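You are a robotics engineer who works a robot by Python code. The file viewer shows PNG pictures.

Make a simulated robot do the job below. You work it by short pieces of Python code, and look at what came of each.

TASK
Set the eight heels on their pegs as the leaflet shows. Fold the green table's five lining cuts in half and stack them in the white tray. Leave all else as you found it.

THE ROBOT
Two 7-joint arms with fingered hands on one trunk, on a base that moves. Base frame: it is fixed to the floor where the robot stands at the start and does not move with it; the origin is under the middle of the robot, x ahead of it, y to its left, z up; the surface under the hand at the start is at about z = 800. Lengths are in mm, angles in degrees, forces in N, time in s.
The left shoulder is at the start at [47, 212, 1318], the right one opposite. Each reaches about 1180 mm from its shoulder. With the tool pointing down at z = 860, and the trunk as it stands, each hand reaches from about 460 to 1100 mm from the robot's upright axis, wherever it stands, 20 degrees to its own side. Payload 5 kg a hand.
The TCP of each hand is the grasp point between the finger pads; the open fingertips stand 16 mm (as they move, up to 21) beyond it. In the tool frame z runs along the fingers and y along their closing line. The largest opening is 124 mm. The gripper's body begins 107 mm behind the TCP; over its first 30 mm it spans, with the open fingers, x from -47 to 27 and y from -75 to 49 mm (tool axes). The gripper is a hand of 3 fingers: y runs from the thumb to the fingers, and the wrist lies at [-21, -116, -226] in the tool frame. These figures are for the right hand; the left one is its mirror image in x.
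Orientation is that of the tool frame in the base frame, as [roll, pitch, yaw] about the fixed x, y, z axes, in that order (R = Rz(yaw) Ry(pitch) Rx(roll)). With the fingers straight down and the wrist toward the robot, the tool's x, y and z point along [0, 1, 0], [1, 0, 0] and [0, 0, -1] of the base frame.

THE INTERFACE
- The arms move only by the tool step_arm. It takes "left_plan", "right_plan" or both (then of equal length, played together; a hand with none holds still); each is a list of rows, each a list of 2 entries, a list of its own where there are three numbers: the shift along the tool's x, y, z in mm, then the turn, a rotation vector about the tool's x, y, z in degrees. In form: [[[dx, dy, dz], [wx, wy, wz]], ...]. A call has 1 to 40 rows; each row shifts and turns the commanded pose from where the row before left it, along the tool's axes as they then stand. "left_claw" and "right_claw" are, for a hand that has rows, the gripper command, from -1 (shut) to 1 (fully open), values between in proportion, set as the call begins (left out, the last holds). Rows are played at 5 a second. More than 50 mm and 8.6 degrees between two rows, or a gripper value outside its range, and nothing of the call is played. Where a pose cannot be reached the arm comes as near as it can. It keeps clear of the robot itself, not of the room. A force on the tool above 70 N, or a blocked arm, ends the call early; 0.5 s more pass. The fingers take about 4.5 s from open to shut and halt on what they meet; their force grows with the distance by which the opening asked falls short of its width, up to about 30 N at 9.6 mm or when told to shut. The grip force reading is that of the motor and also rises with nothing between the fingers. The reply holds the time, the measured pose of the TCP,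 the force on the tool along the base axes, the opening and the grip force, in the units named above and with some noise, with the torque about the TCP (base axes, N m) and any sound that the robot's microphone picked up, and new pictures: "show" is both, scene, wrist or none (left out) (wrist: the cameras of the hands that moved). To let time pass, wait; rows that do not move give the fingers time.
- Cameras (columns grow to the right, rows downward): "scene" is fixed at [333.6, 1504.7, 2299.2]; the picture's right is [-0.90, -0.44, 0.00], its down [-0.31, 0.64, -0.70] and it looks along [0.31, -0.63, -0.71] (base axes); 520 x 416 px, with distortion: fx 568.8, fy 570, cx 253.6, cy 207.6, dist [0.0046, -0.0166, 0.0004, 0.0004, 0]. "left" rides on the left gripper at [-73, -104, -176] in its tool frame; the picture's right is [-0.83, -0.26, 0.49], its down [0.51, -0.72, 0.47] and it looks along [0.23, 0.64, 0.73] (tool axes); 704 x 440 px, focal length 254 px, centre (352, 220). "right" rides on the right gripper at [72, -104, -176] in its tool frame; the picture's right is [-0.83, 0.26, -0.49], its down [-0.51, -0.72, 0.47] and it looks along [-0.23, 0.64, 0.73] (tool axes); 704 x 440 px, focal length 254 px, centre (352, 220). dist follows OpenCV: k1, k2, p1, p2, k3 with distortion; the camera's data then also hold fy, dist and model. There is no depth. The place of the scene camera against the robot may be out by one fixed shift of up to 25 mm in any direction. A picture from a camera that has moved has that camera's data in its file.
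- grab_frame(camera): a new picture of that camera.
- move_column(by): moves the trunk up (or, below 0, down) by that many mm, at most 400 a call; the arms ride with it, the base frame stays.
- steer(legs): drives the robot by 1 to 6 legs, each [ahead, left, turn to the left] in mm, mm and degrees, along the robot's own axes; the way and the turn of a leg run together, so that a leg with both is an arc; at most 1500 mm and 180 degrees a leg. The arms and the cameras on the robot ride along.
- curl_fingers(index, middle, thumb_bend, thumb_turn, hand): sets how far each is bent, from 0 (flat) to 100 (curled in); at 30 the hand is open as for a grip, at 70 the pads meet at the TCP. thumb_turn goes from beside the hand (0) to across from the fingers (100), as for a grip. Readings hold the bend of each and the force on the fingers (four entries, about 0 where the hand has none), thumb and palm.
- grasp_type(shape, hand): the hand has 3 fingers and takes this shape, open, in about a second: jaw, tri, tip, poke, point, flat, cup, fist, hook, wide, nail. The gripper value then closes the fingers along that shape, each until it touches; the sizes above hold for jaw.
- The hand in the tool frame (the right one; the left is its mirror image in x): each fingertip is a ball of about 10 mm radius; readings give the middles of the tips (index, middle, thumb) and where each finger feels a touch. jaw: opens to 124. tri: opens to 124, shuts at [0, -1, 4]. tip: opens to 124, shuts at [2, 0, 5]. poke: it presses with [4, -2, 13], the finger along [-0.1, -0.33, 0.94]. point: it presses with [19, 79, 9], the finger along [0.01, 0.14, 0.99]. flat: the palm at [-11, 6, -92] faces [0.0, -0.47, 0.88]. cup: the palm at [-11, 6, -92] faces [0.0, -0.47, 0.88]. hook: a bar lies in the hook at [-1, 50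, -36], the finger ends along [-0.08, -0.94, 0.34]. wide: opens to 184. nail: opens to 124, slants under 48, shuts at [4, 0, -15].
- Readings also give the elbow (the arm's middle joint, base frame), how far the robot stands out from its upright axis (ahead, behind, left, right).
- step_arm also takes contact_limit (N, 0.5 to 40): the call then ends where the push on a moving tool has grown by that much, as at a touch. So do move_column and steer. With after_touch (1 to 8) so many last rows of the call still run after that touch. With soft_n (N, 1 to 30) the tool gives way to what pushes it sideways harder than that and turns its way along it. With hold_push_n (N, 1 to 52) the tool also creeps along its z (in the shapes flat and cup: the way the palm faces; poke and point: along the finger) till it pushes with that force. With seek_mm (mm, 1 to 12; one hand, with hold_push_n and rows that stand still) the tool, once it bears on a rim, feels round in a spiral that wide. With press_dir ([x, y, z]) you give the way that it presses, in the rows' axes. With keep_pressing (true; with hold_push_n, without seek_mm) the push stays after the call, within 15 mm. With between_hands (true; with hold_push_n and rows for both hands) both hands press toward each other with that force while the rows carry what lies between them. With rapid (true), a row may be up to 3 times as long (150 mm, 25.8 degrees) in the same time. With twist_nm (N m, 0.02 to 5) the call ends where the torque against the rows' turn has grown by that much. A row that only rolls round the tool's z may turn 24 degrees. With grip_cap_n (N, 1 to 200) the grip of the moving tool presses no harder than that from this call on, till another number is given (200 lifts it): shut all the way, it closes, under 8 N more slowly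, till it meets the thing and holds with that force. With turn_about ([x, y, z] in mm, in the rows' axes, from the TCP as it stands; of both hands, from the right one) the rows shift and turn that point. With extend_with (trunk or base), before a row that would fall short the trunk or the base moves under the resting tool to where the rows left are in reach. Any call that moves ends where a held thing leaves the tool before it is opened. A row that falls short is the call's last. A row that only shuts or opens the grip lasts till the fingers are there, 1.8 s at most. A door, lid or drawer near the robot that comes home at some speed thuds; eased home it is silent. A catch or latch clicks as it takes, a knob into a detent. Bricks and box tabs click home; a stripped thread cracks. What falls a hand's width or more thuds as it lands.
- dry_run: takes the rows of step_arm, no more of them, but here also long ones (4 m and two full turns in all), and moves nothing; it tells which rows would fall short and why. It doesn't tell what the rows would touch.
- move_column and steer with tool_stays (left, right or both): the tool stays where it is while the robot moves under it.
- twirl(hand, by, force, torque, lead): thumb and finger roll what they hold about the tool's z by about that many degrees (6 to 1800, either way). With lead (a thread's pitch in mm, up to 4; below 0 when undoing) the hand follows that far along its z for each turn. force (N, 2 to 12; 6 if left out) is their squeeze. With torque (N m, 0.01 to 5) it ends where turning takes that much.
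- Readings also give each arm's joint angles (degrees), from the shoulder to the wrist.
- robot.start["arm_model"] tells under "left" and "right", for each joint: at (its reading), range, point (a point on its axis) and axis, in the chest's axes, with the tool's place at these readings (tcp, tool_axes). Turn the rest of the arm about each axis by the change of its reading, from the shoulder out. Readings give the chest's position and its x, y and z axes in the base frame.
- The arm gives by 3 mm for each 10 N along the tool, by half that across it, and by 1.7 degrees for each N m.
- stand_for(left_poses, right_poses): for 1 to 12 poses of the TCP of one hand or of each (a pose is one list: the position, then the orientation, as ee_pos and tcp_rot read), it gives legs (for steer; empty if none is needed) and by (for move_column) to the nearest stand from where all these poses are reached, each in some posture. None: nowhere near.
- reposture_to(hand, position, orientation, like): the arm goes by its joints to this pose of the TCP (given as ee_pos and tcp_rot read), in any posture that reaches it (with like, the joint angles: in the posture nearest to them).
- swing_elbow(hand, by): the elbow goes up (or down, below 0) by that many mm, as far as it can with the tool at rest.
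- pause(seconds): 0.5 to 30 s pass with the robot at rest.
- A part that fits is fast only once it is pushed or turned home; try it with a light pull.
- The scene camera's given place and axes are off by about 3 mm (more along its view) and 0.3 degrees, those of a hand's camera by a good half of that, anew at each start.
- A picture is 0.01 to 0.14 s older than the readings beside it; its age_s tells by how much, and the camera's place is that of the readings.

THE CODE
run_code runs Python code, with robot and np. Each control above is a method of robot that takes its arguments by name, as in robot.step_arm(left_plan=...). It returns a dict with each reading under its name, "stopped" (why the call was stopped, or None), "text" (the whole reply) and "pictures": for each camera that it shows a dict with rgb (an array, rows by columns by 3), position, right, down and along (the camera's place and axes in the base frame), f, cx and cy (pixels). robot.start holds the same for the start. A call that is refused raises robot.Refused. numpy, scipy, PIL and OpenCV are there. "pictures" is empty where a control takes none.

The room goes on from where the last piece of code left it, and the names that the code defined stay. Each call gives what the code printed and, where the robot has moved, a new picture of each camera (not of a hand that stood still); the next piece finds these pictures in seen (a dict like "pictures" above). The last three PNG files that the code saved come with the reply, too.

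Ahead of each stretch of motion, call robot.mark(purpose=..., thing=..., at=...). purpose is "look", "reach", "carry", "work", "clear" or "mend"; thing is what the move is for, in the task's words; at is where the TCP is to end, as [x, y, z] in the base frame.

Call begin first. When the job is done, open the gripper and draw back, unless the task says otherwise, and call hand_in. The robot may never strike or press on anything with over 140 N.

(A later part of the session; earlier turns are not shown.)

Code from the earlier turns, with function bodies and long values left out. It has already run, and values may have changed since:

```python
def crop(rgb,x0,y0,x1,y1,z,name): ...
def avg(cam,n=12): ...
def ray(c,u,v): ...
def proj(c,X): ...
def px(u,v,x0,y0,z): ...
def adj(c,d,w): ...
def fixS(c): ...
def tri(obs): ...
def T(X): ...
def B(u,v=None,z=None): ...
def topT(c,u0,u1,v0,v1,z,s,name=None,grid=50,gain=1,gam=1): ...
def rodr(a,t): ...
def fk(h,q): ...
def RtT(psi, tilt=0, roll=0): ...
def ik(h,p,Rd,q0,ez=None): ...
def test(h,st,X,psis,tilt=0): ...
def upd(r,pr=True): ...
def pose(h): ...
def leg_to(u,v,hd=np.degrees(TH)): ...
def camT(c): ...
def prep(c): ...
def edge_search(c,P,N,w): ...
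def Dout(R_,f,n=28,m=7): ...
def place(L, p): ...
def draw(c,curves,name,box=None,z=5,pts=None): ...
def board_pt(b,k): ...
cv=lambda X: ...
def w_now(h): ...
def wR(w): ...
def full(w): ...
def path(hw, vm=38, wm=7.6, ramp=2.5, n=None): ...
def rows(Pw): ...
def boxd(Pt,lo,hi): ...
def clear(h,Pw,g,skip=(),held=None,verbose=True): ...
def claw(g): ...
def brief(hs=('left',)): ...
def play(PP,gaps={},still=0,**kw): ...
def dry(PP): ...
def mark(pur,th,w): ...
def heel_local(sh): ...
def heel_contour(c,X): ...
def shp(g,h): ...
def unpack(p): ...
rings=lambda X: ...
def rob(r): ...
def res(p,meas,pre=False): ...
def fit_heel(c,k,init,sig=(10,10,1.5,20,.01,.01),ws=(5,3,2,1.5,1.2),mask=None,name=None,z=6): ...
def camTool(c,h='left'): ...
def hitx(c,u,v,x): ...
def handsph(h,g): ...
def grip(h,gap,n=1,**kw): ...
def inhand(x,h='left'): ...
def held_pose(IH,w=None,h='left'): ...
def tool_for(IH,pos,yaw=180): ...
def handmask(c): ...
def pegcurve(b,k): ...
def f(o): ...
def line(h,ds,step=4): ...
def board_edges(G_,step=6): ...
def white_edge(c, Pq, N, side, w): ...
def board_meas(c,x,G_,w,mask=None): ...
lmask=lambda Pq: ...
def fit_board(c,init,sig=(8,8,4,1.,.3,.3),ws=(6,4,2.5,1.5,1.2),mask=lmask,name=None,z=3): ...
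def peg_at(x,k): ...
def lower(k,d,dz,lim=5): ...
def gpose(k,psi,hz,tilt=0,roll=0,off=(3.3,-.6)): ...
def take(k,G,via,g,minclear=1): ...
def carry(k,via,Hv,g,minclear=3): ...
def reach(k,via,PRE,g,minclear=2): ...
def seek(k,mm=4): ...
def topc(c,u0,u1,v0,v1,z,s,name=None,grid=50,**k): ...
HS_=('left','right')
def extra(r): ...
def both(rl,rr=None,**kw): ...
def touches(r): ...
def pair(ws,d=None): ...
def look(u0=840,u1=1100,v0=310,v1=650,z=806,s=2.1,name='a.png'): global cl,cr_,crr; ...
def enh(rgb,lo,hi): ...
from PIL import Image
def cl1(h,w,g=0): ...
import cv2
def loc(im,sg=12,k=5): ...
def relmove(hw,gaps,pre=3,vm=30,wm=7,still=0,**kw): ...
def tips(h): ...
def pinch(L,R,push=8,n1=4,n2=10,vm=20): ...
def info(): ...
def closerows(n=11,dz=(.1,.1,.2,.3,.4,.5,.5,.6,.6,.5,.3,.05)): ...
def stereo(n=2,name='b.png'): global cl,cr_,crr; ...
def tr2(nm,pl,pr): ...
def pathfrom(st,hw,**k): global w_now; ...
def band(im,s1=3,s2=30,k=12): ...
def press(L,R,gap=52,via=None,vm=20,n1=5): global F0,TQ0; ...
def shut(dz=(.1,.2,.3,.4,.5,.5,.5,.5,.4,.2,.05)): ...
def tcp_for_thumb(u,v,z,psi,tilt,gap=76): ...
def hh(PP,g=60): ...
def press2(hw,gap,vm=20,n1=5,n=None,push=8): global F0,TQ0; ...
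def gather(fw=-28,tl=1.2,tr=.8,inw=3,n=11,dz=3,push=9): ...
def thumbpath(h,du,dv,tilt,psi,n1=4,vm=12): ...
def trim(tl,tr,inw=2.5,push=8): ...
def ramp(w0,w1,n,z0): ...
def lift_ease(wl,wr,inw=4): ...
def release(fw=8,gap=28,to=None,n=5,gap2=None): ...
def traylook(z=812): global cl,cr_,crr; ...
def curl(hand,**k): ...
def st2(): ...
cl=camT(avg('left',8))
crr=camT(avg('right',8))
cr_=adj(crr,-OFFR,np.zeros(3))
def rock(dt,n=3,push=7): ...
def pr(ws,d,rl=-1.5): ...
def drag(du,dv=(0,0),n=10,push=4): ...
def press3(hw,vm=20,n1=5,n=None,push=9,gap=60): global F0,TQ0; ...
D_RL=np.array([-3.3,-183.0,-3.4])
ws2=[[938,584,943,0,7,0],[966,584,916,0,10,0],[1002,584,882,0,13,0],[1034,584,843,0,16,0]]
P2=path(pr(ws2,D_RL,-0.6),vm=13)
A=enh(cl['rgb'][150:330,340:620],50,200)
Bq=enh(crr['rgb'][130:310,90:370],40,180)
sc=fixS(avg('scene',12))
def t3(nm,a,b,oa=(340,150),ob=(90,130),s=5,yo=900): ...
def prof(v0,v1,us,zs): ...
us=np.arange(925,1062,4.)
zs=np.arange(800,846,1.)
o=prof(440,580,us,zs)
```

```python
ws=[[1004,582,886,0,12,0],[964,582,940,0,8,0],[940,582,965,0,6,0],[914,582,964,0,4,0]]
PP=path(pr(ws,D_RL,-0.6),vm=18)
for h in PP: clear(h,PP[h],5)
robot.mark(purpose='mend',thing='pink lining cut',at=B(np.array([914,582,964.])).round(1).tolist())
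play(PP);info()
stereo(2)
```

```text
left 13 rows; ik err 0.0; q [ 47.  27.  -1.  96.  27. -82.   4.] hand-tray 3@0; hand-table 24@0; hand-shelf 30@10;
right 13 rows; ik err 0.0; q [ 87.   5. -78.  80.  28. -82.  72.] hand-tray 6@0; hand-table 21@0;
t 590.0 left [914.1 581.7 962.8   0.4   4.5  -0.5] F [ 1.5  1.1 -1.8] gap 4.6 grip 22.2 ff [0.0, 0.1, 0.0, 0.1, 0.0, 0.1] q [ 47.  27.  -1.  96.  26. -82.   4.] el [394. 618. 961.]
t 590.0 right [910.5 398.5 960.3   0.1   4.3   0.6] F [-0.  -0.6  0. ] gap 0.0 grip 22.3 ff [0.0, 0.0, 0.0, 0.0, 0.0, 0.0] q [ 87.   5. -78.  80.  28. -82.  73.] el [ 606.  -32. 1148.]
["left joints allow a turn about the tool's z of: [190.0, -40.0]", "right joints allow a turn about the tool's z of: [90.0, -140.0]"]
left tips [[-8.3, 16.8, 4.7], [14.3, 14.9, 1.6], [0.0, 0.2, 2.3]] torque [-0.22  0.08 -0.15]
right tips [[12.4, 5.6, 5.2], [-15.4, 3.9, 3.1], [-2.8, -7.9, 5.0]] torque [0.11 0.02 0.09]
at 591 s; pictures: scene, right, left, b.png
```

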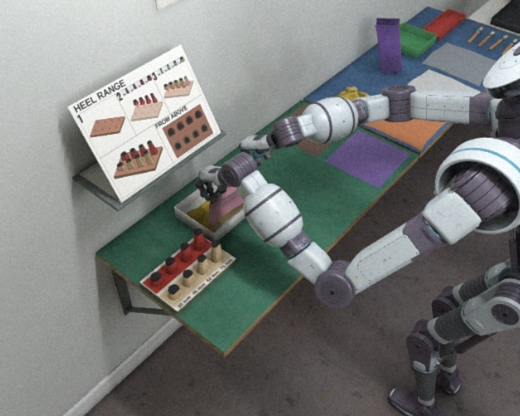

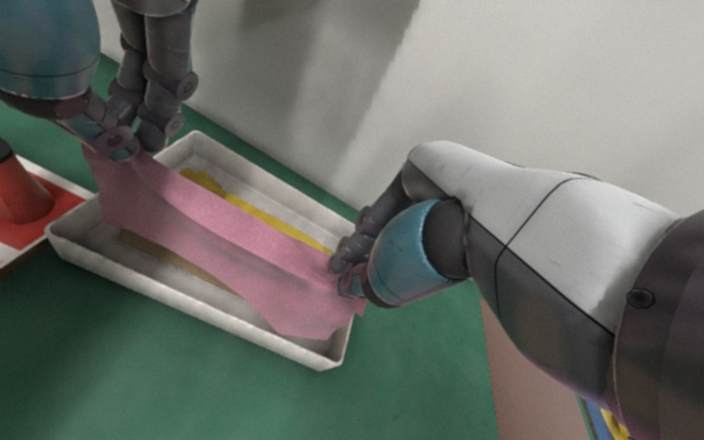

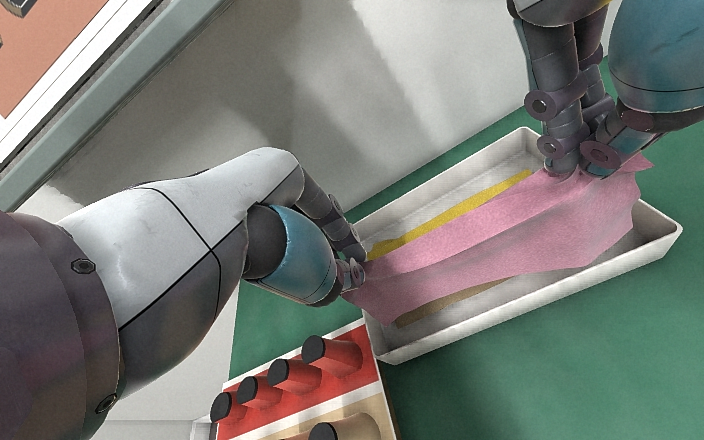

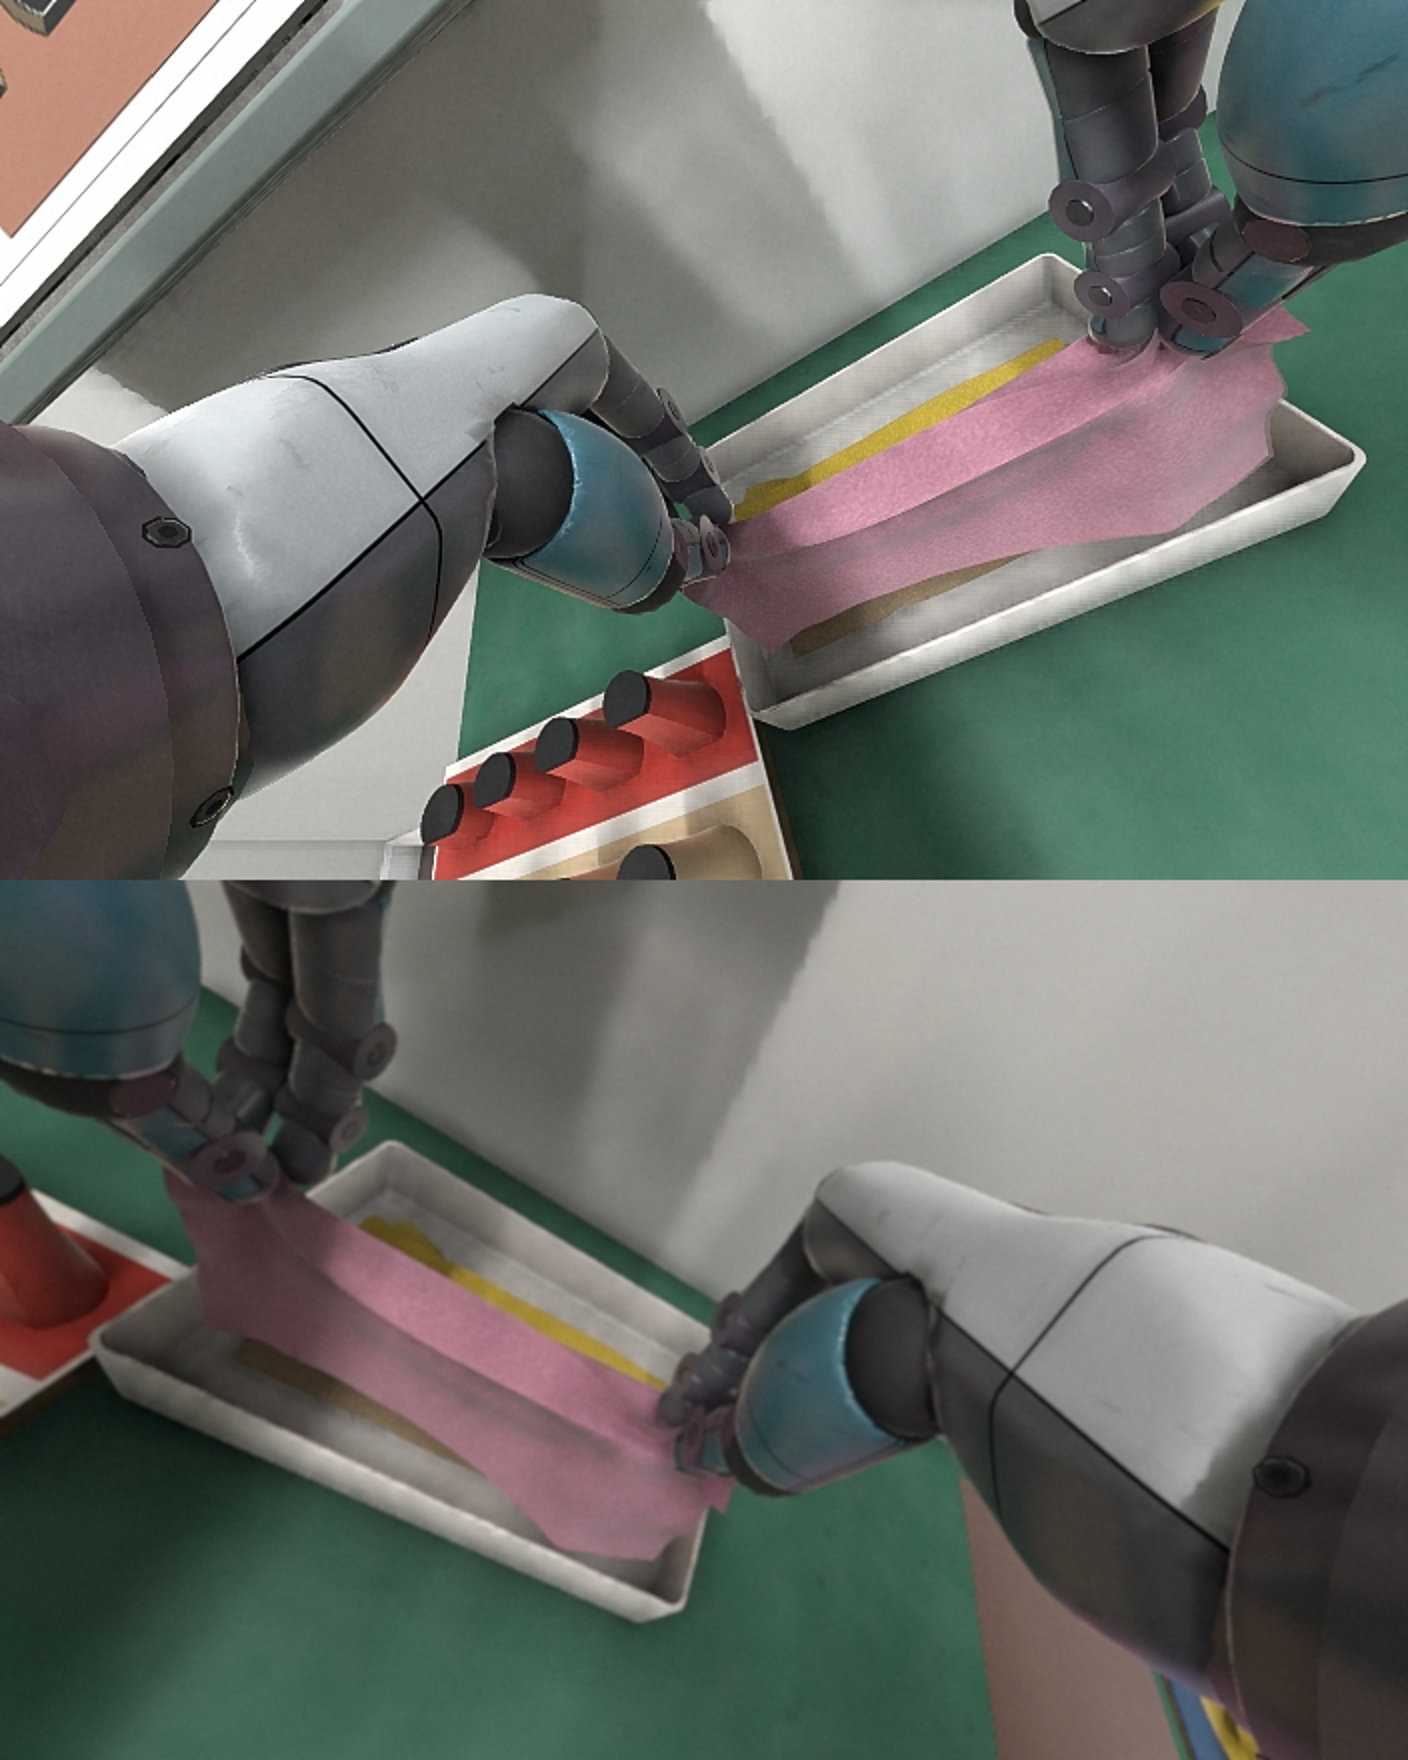

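```python
ws2=[[916,582,948,0,5,0],[929,582,928,0,7,0],[952,582,903,0,9,0],[981,582,872,0,11,0],[1009,582,840,0,13,0]]
P2=path(pr(ws2,D_RL,-0.6),vm=13)
for h in P2: clear(h,P2[h],5); clear(h,P2[h][-1:],32)
robot.mark(purpose='carry',thing='pink lining cut',at=B(np.array([1009,582,840.])).round(1).tolist())
play(P2);info()
stereo(2);traylook(808)
```

```text
left 15 rows; ik err 0.0; q [ 48.  22.  -3.  76.  24. -55.  -3.] hand-tray 17@15; hand-table 21@15;
left 0 rows; ik err 0.0; q [ 48.  22.  -3.  76.  24. -55.  -2.] hand-tray 15@0; hand-table 18@0;
right 15 rows; ik err 0.0; q [ 82.  -1. -83.  57.  15. -60.  76.] hand-table 18@15; hand-tray 26@15;
right 0 rows; ik err 0.0; q [ 82.  -1. -84.  57.  16. -60.  76.] hand-table 15@0; hand-tray 17@0;
t 594.0 left [1007.9  581.7  839.6   -0.3   12.7   -0.8] F [ 1.   0.8 -1.7] gap 4.6 grip 22.8 ff [0.1, 0.0, 0.1, 0.0, 0.0, 0.0] q [ 48.  22.  -3.  76.  24. -56.  -3.] el [411. 576. 951.]
t 594.0 right [1005.1  399.6  836.5    0.1   12.8    0.6] F [-0.4  0.1  0.1] gap 0.0 grip 21.9 ff [0.0, 0.1, 0.0, 0.0, 0.0, 0.0] q [ 82.  -1. -83.  57.  16. -60.  75.] el [ 587.   23. 1110.]
["left joints allow a turn about the tool's z of: [90.0, -40.0]", "right joints allow a turn about the tool's z of: [50.0, -50.0]"]
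left tips [[-8.3, 16.8, 4.7], [14.3, 14.9, 1.6], [0.0, 0.2, 2.3]] torque [-0.19 -0.03 -0.14]
right tips [[12.4, 5.6, 5.2], [-15.4, 3.9, 3.1], [-2.8, -7.9, 5.0]] torque [ 0.03 -0.04  0.06]
at 594 s; pictures: scene, right, left, b.png, a.png
```

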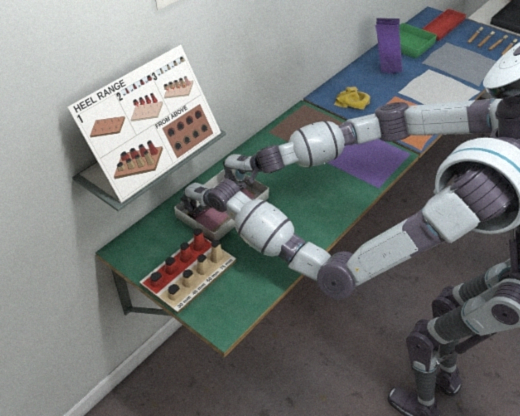

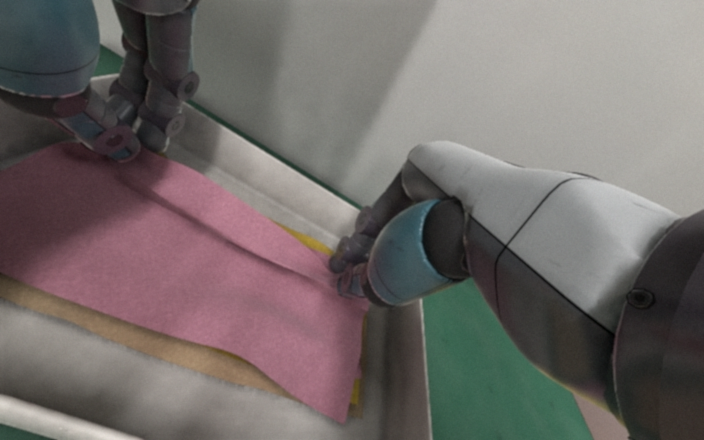

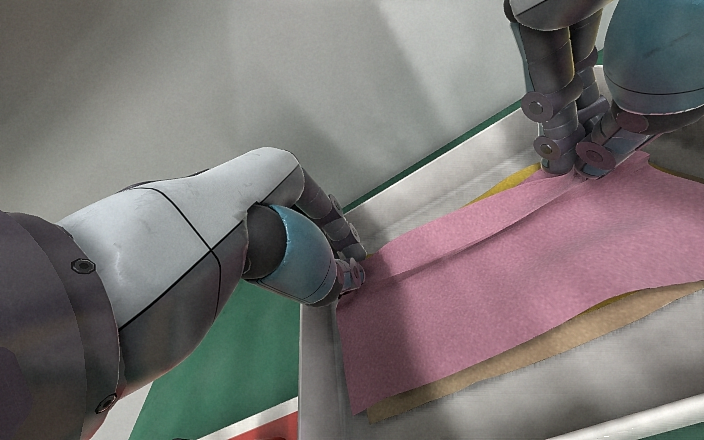

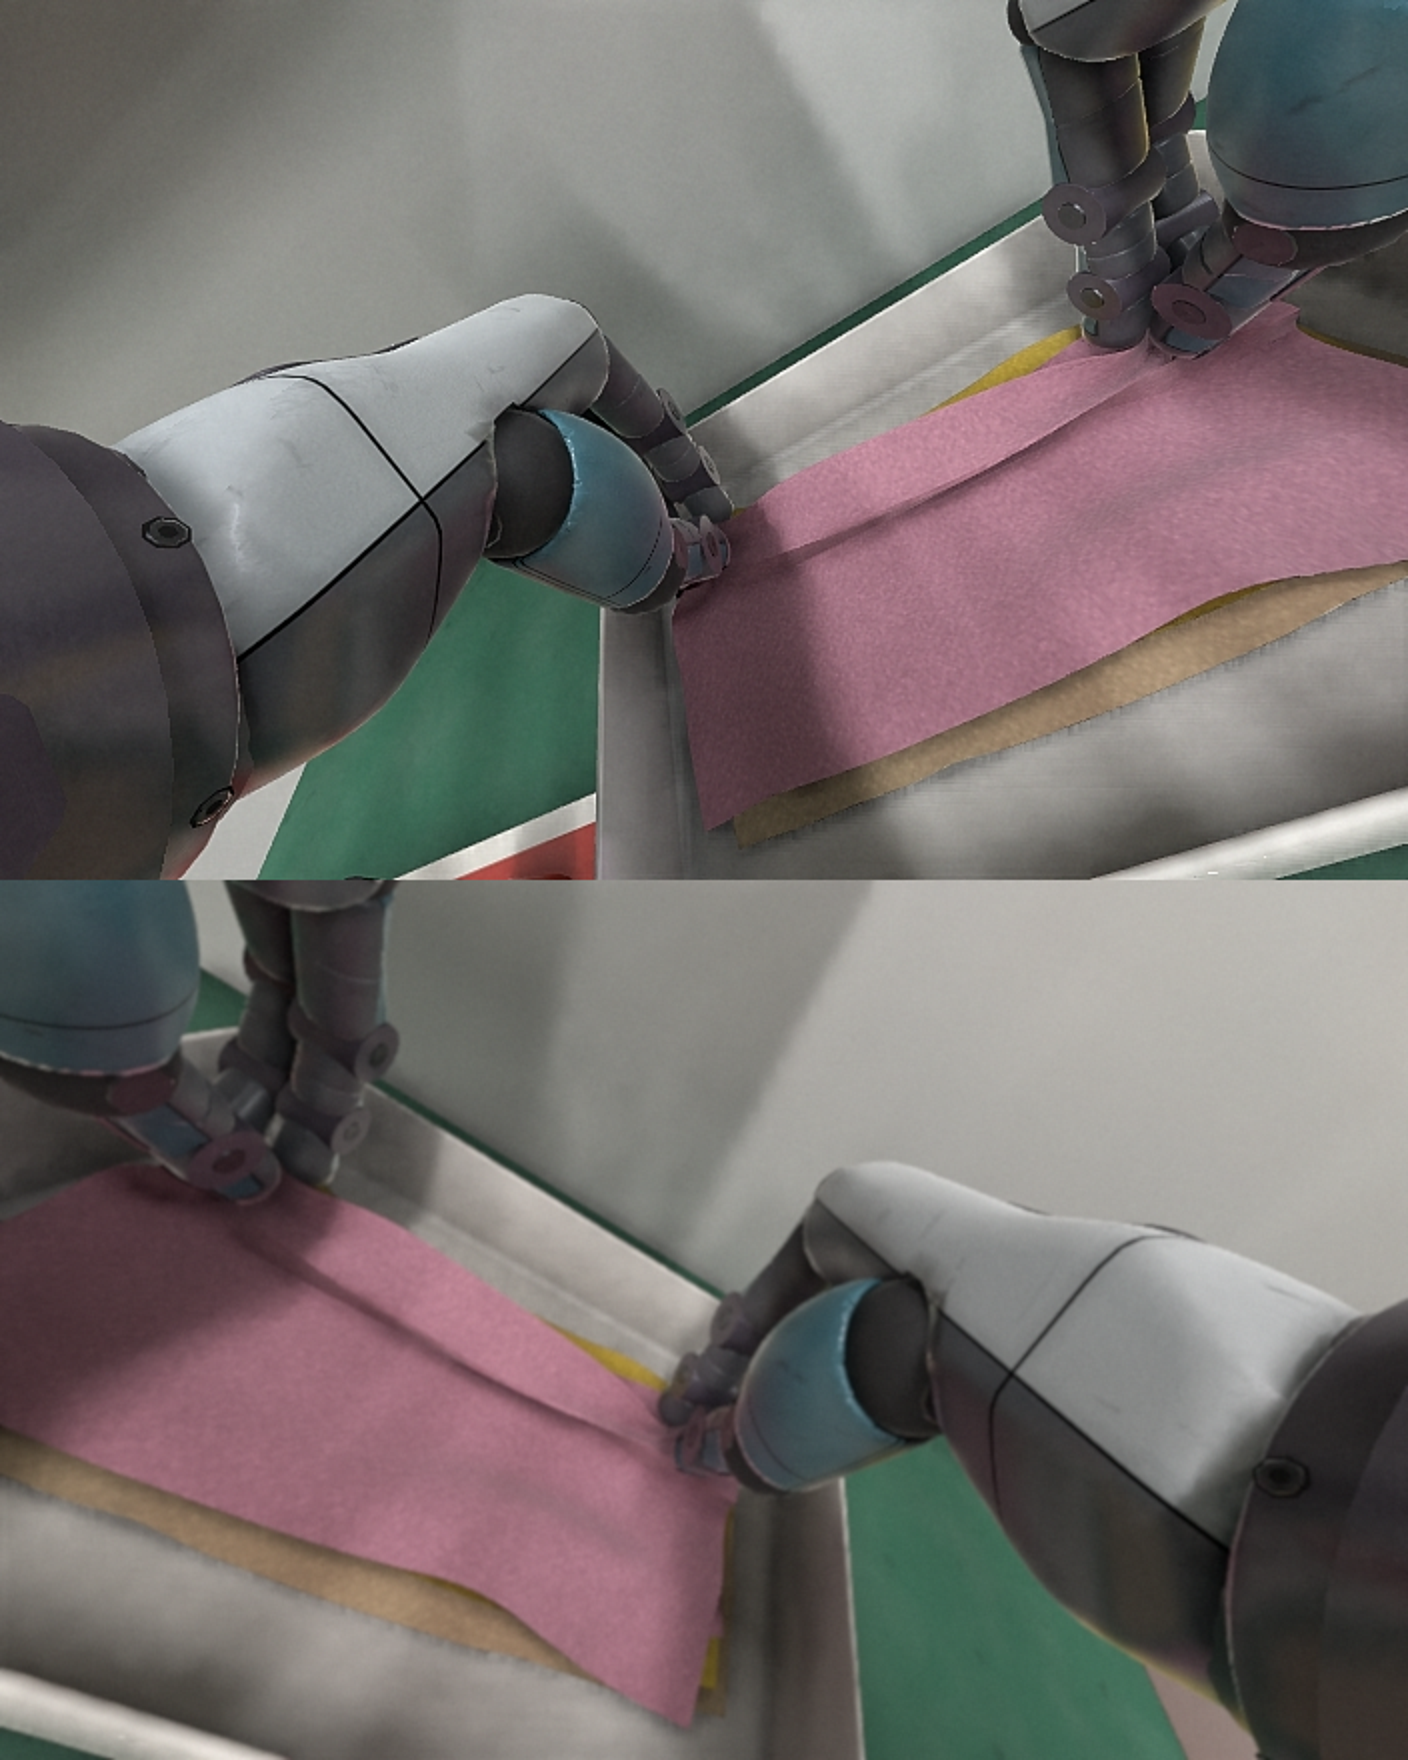

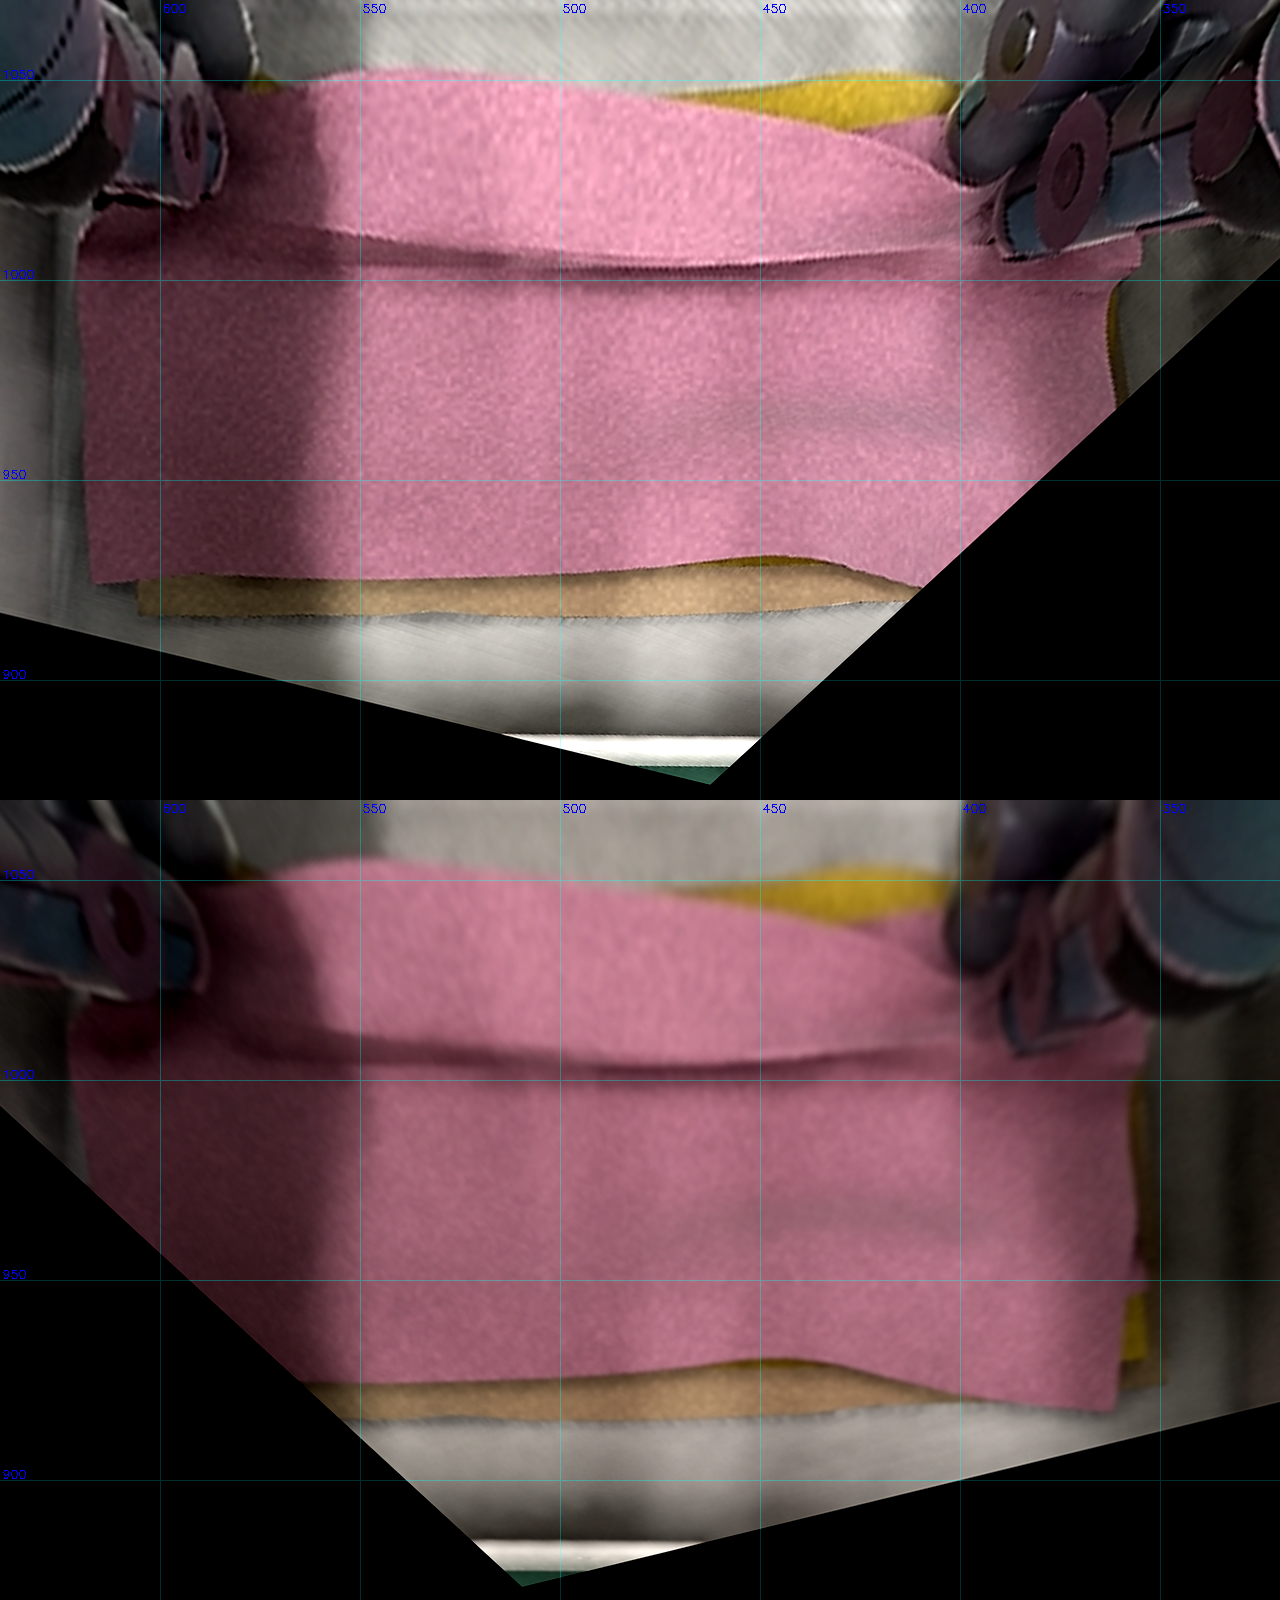

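```python
stereo(10)
A=enh(cl['rgb'][280:430,310:410],20,130);Bq=enh(crr['rgb'][285:435,300:400],20,140)
Image.fromarray(np.hstack([A,Bq])).resize((200*8,150*8),Image.BICUBIC).save('b.png')
o=prof(440,580,us,zs)
print([(int(u),int(zs[o[:,j].argmax()]),round(float(o[:,j].max()),2)) for j,u in enumerate(us)])
```

```text
[(925, 800, 0.7), (929, 800, 0.81), (933, 800, 0.88), (937, 802, 0.87), (941, 801, 0.67), (945, 802, 0.7), (949, 801, 0.7), (953, 801, 0.72), (957, 800, 0.76), (961, 800, 0.78), (965, 800, 0.79), (969, 800, 0.79), (973, 844, 0.75), (977, 844, 0.79), (981, 839, 0.84), (985, 834, 0.87), (989, 829, 0.9), (993, 824, 0.91), (997, 811, 0.93), (1001, 806, 0.95), (1005, 800, 0.97), (1009, 808, 0.95), (1013, 803, 0.95), (1017, 800, 0.93), (1021, 818, 0.8), (1025, 829, 0.81), (1029, 825, 0.82), (1033, 820, 0.81), (1037, 815, 0.81), (1041, 811, 0.81), (1045, 807, 0.8), (1049, 803, 0.79), (1053, 800, 0.77), (1057, 800, 0.59), (1061, 806, 0.41)]
at 594 s; pictures: b.png
```

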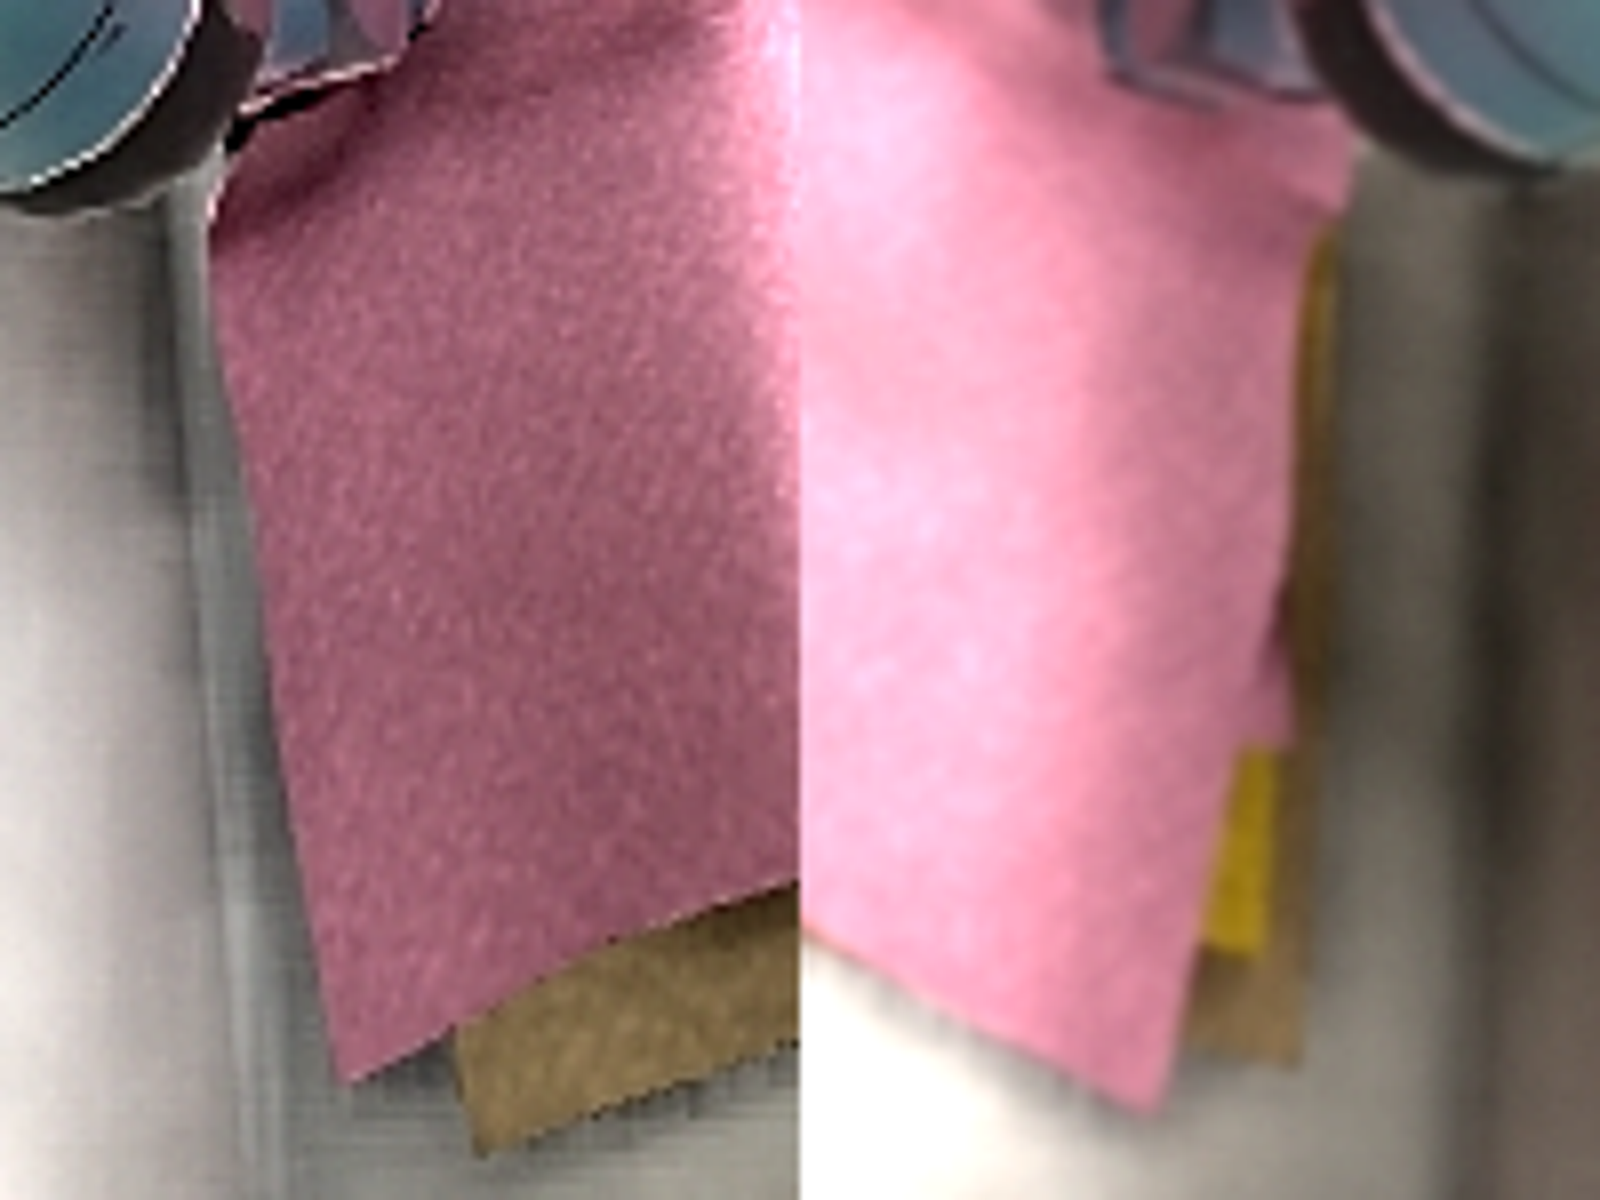

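```python
ws2=[[1018,581,835,0,13,0],[1025,580,830,0,13,0]]
P2=path(pr(ws2,D_RL,-0.6),vm=6)
for h in P2: clear(h,P2[h],5); clear(h,P2[h][-1:],24)
robot.mark(purpose='work',thing='pink lining cut',at=B(np.array([1025,580,830.])).round(1).tolist())
play(P2,contact_limit=6);info()
stereo(2);traylook(808)
```

```text
left 6 rows; ik err 0.0; q [ 50.  21.  -4.  72.  23. -53.  -3.] hand-tray 6@6; hand-table 11@6;
left 0 rows; ik err 0.0; q [ 50.  21.  -4.  72.  23. -53.  -3.] hand-tray -1@0; hand-table 9@0;
right 6 rows; ik err 0.0; q [ 82.  -3. -83.  52.  16. -57.  75.] hand-tray 8@6; hand-table 8@6;
right 0 rows; ik err 0.0; q [ 82.  -3. -83.  52.  16. -57.  75.] hand-tray 2@0; hand-table 6@0;
t 595.6 left [1025.1  579.8  830.3    0.3   13.    -0.6] F [ 0.1 -0.6  0.4] gap 4.6 grip 21.9 ff [0.0, 0.1, 0.0, 0.1, 0.0, 0.0] q [ 50.  21.  -4.  72.  23. -53.  -3.] el [425. 569. 957.]
t 595.6 right [1021.4  397.2  826.9    0.2   12.8    0.7] F [-0.2  0.3  0.8] gap 0.0 grip 21.7 ff [0.0, 0.0, 0.0, 0.0, 0.1, 0.1] q [ 82.  -3. -83.  52.  16. -57.  74.] el [ 585.   36. 1110.]
["left joints allow a turn about the tool's z of: [80.0, -40.0]", "right joints allow a turn about the tool's z of: [40.0, -50.0]"]
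left tips [[-8.3, 16.8, 4.7], [14.3, 14.9, 1.6], [0.0, 0.2, 2.3]] torque [0.01 0.04 0.02]
right tips [[12.4, 5.6, 5.2], [-15.4, 3.9, 3.1], [-2.8, -7.9, 5.0]] torque [0.07 0.03 0.06]
at 596 s; pictures: scene, right, left, b.png, a.png
```

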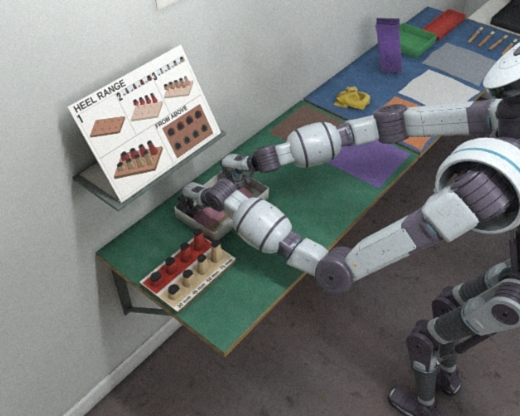

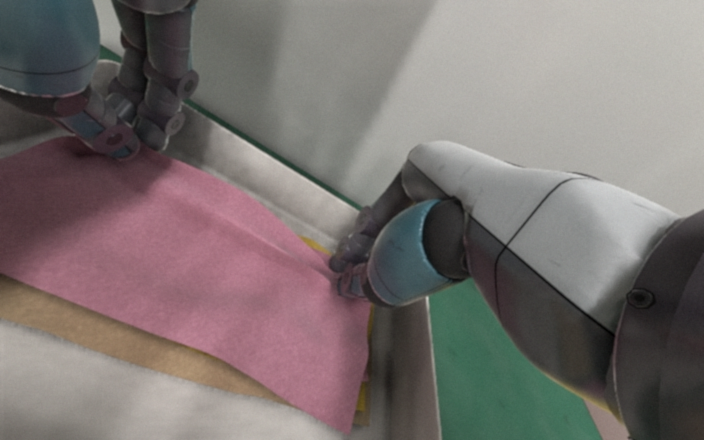

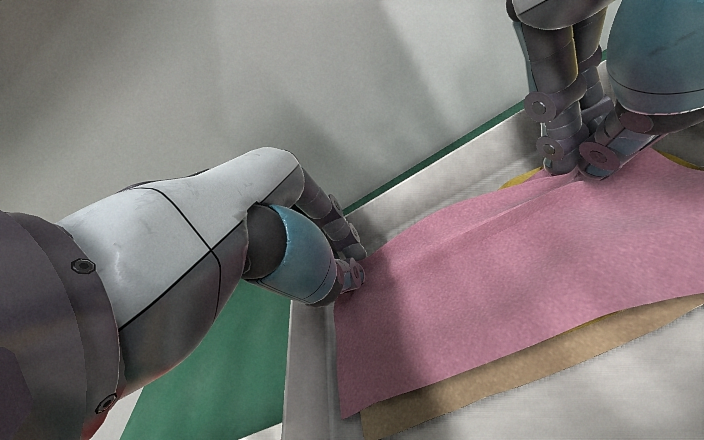

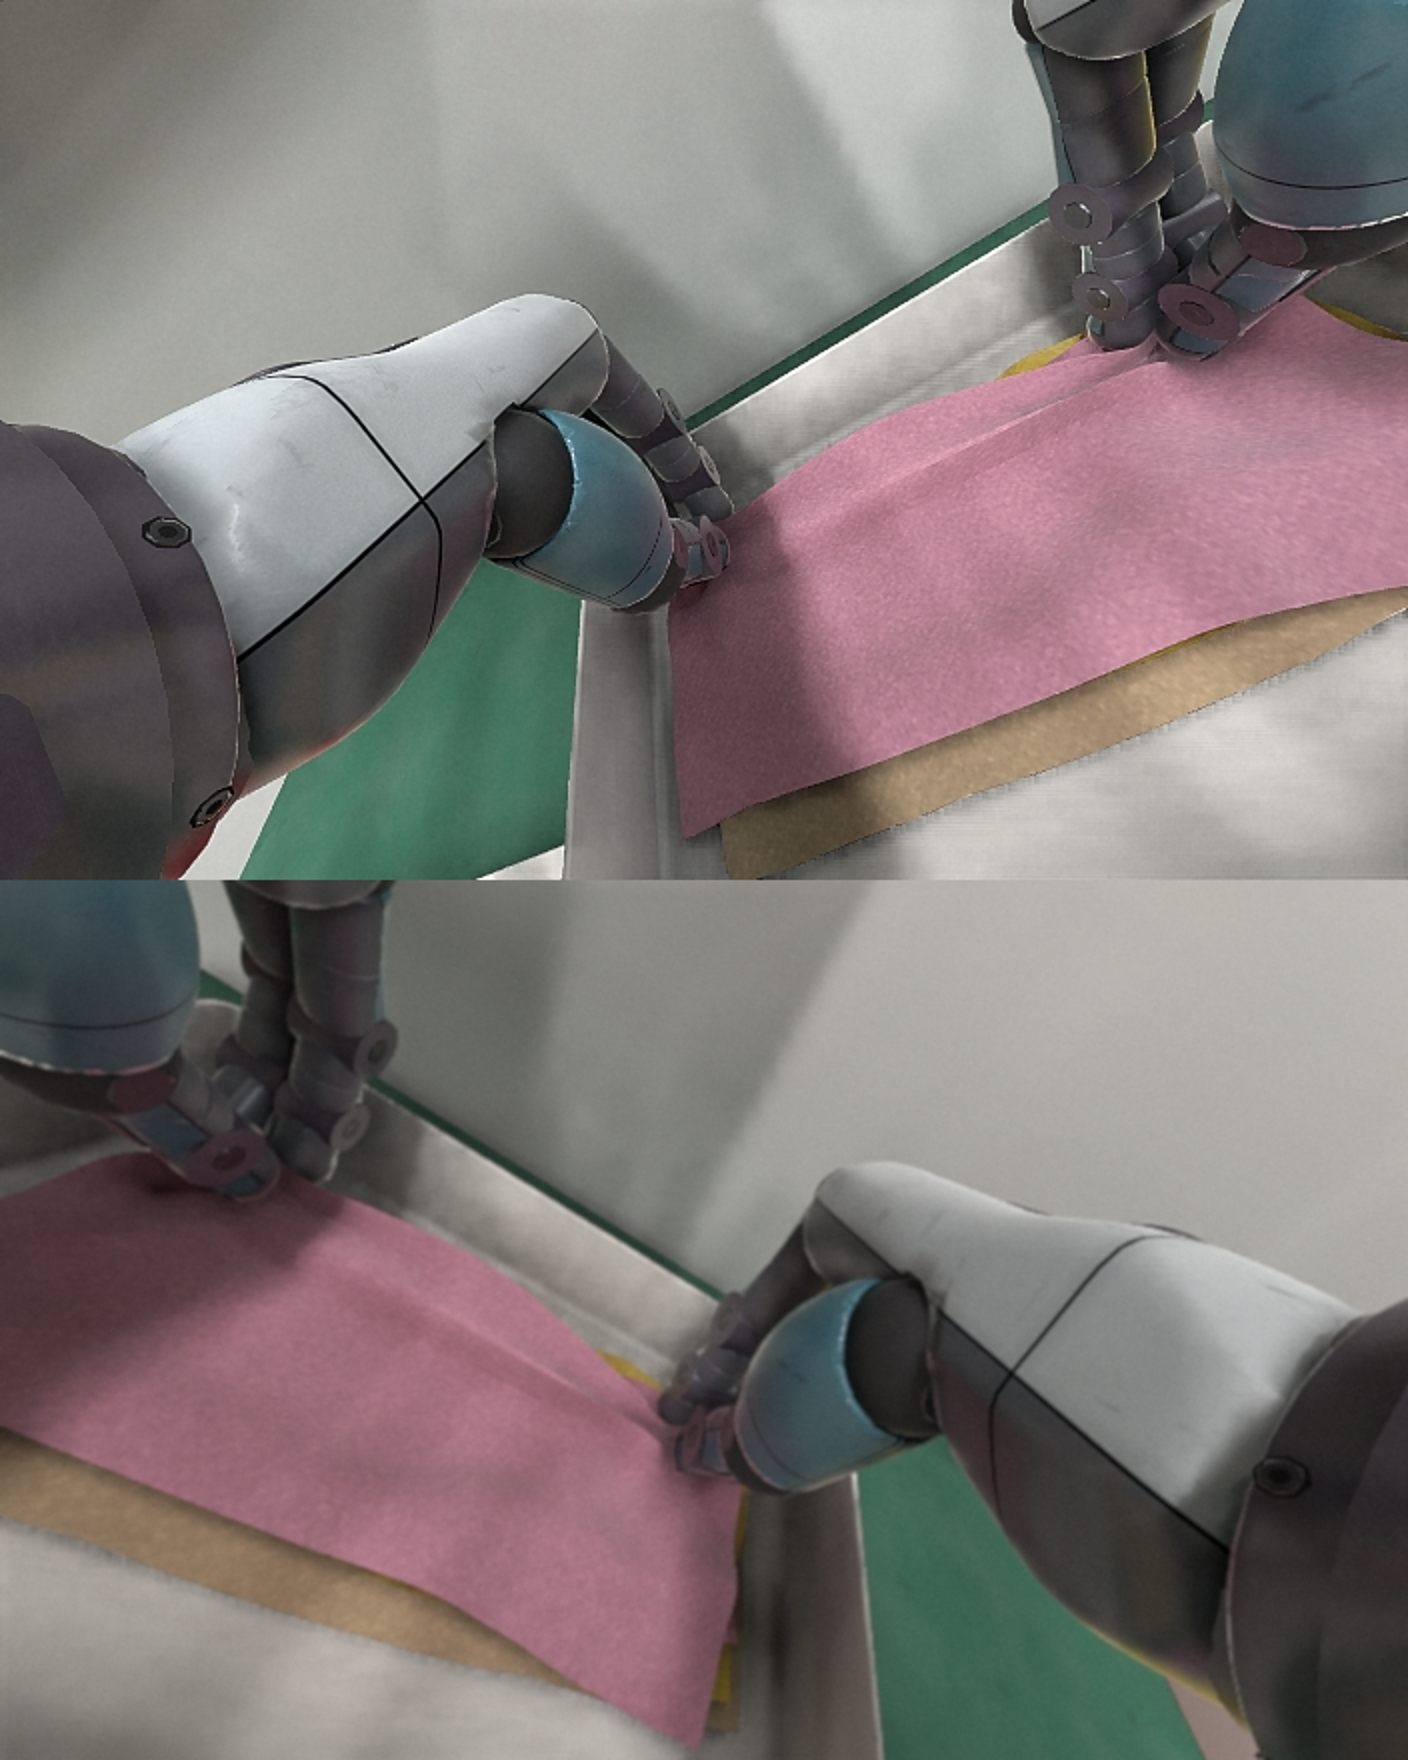

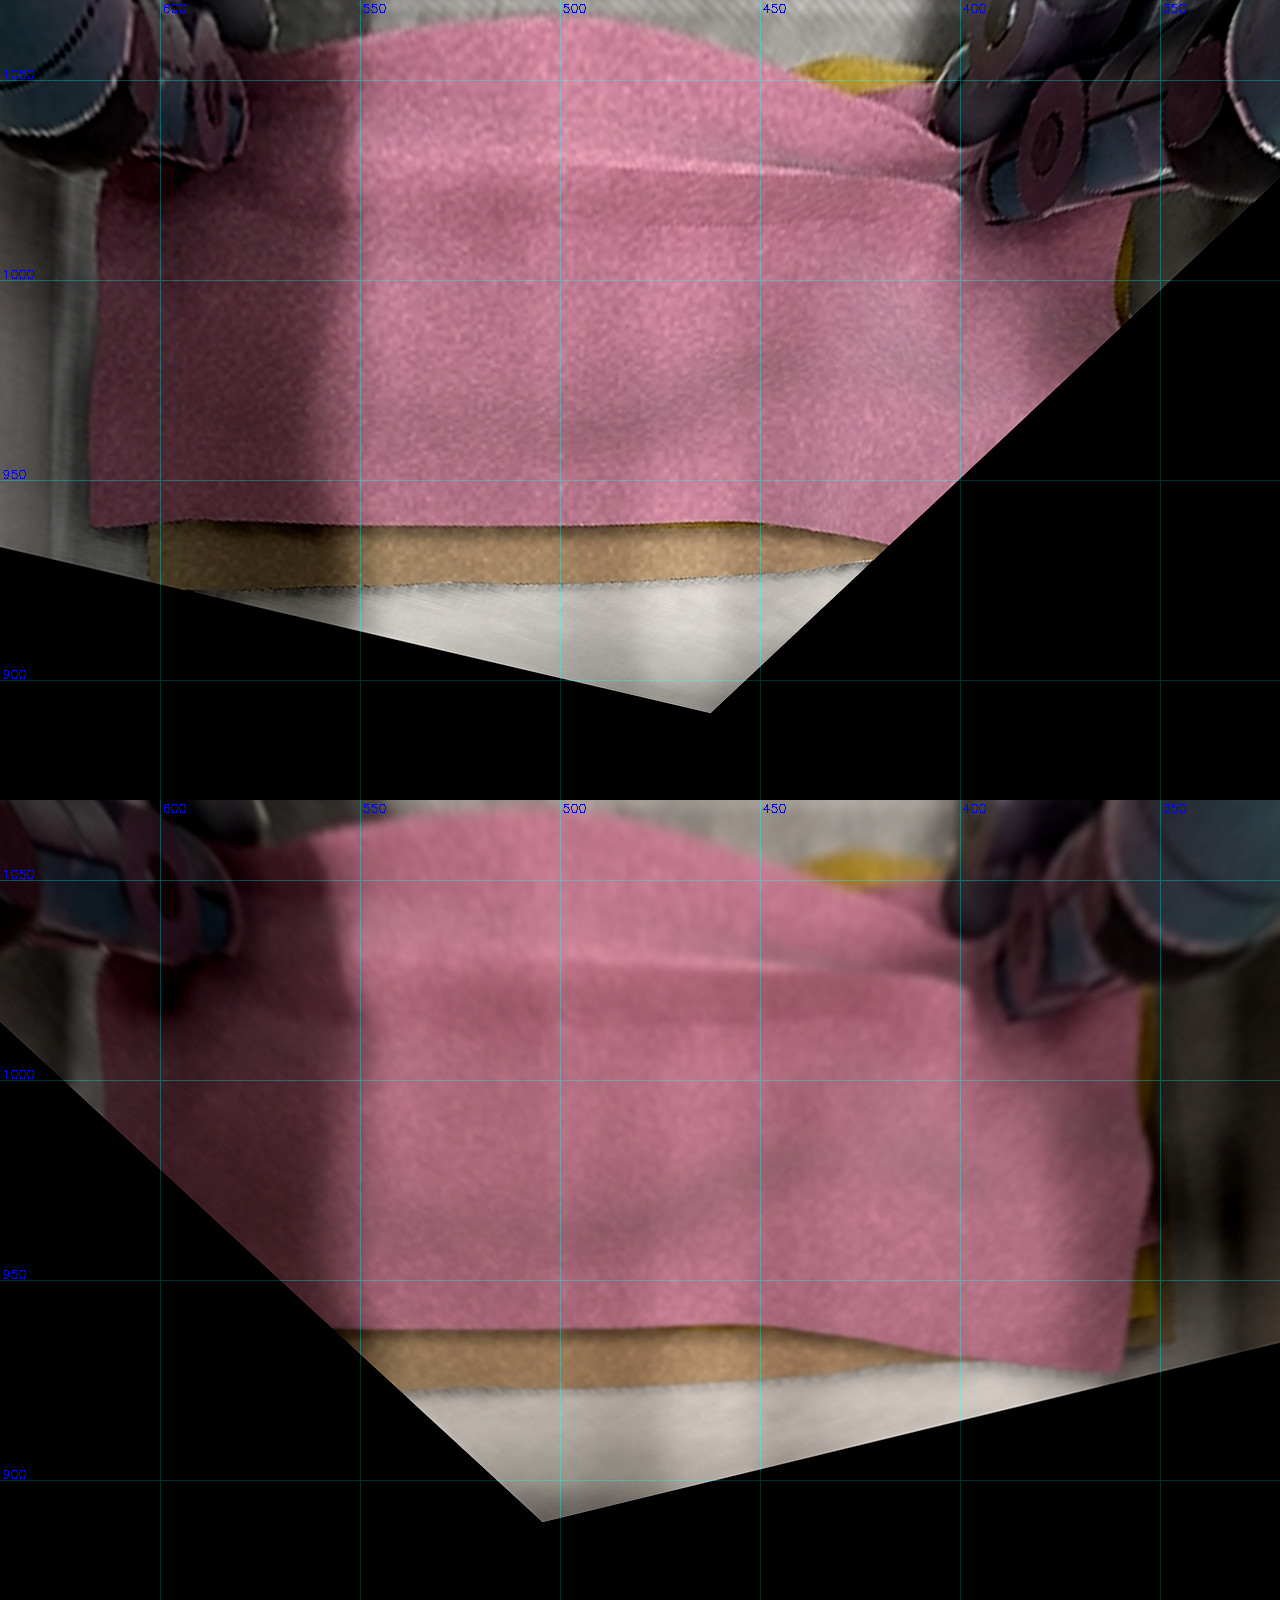

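```python
ws=[[1020,580,850,0,12,0],[1000,580,890,0,10,0],[966,580,942,0,6,0],[940,580,965,0,3,0],[899,580,961,0,0,0]]
PP=path(pr(ws,D_RL,-0.6),vm=18)
for h in PP: clear(h,PP[h],5)
robot.mark(purpose='mend',thing='pink lining cut',at=B(np.array([899,580,961.])).round(1).tolist())
play(PP);info()
stereo(2)
sc=fixS(avg('scene',12))
crop(sc['rgb'],165,160,265,240,12,'a.png')
```

```text
left 14 rows; ik err 0.0; q [ 48.  27.  -1.  96.  27. -87.   5.] hand-tray 6@0; hand-table 12@0; hand-shelf 27@10;
right 14 rows; ik err 0.0; q [ 86.   5. -77.  80.  32. -84.  71.] hand-tray 8@0; hand-table 8@0;
t 599.1 left [899.1 580.  960.5  -0.4   0.1  -0.5] F [0.1 0.1 0. ] gap 4.6 grip 22.5 ff [0.0, 0.1, 0.0, 0.0, 0.0, 0.1] q [ 48.  28.  -2.  96.  28. -87.   4.] el [398. 621. 967.]
t 599.1 right [895.9 397.5 956.5  -0.3   0.4   0.7] F [-0.  -0.2  0.3] gap 0.0 grip 22.1 ff [0.1, 0.0, 0.0, 0.0, 0.0, 0.0] q [ 89.   6. -81.  80.  34. -82.  74.] el [ 612.  -36. 1166.]
["left joints allow a turn about the tool's z of: [180.0, -40.0]", "right joints allow a turn about the tool's z of: [50.0, -140.0]"]
left tips [[-8.3, 16.8, 4.7], [14.3, 14.9, 1.6], [0.0, 0.2, 2.3]] torque [-0.02  0.01 -0.02]
right tips [[12.4, 5.6, 5.2], [-14.8, 6.3, 4.5], [-2.1, -7.8, 3.9]] torque [0.03 0.01 0.01]
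at 600 s; pictures: scene, right, left, b.png, a.png
```

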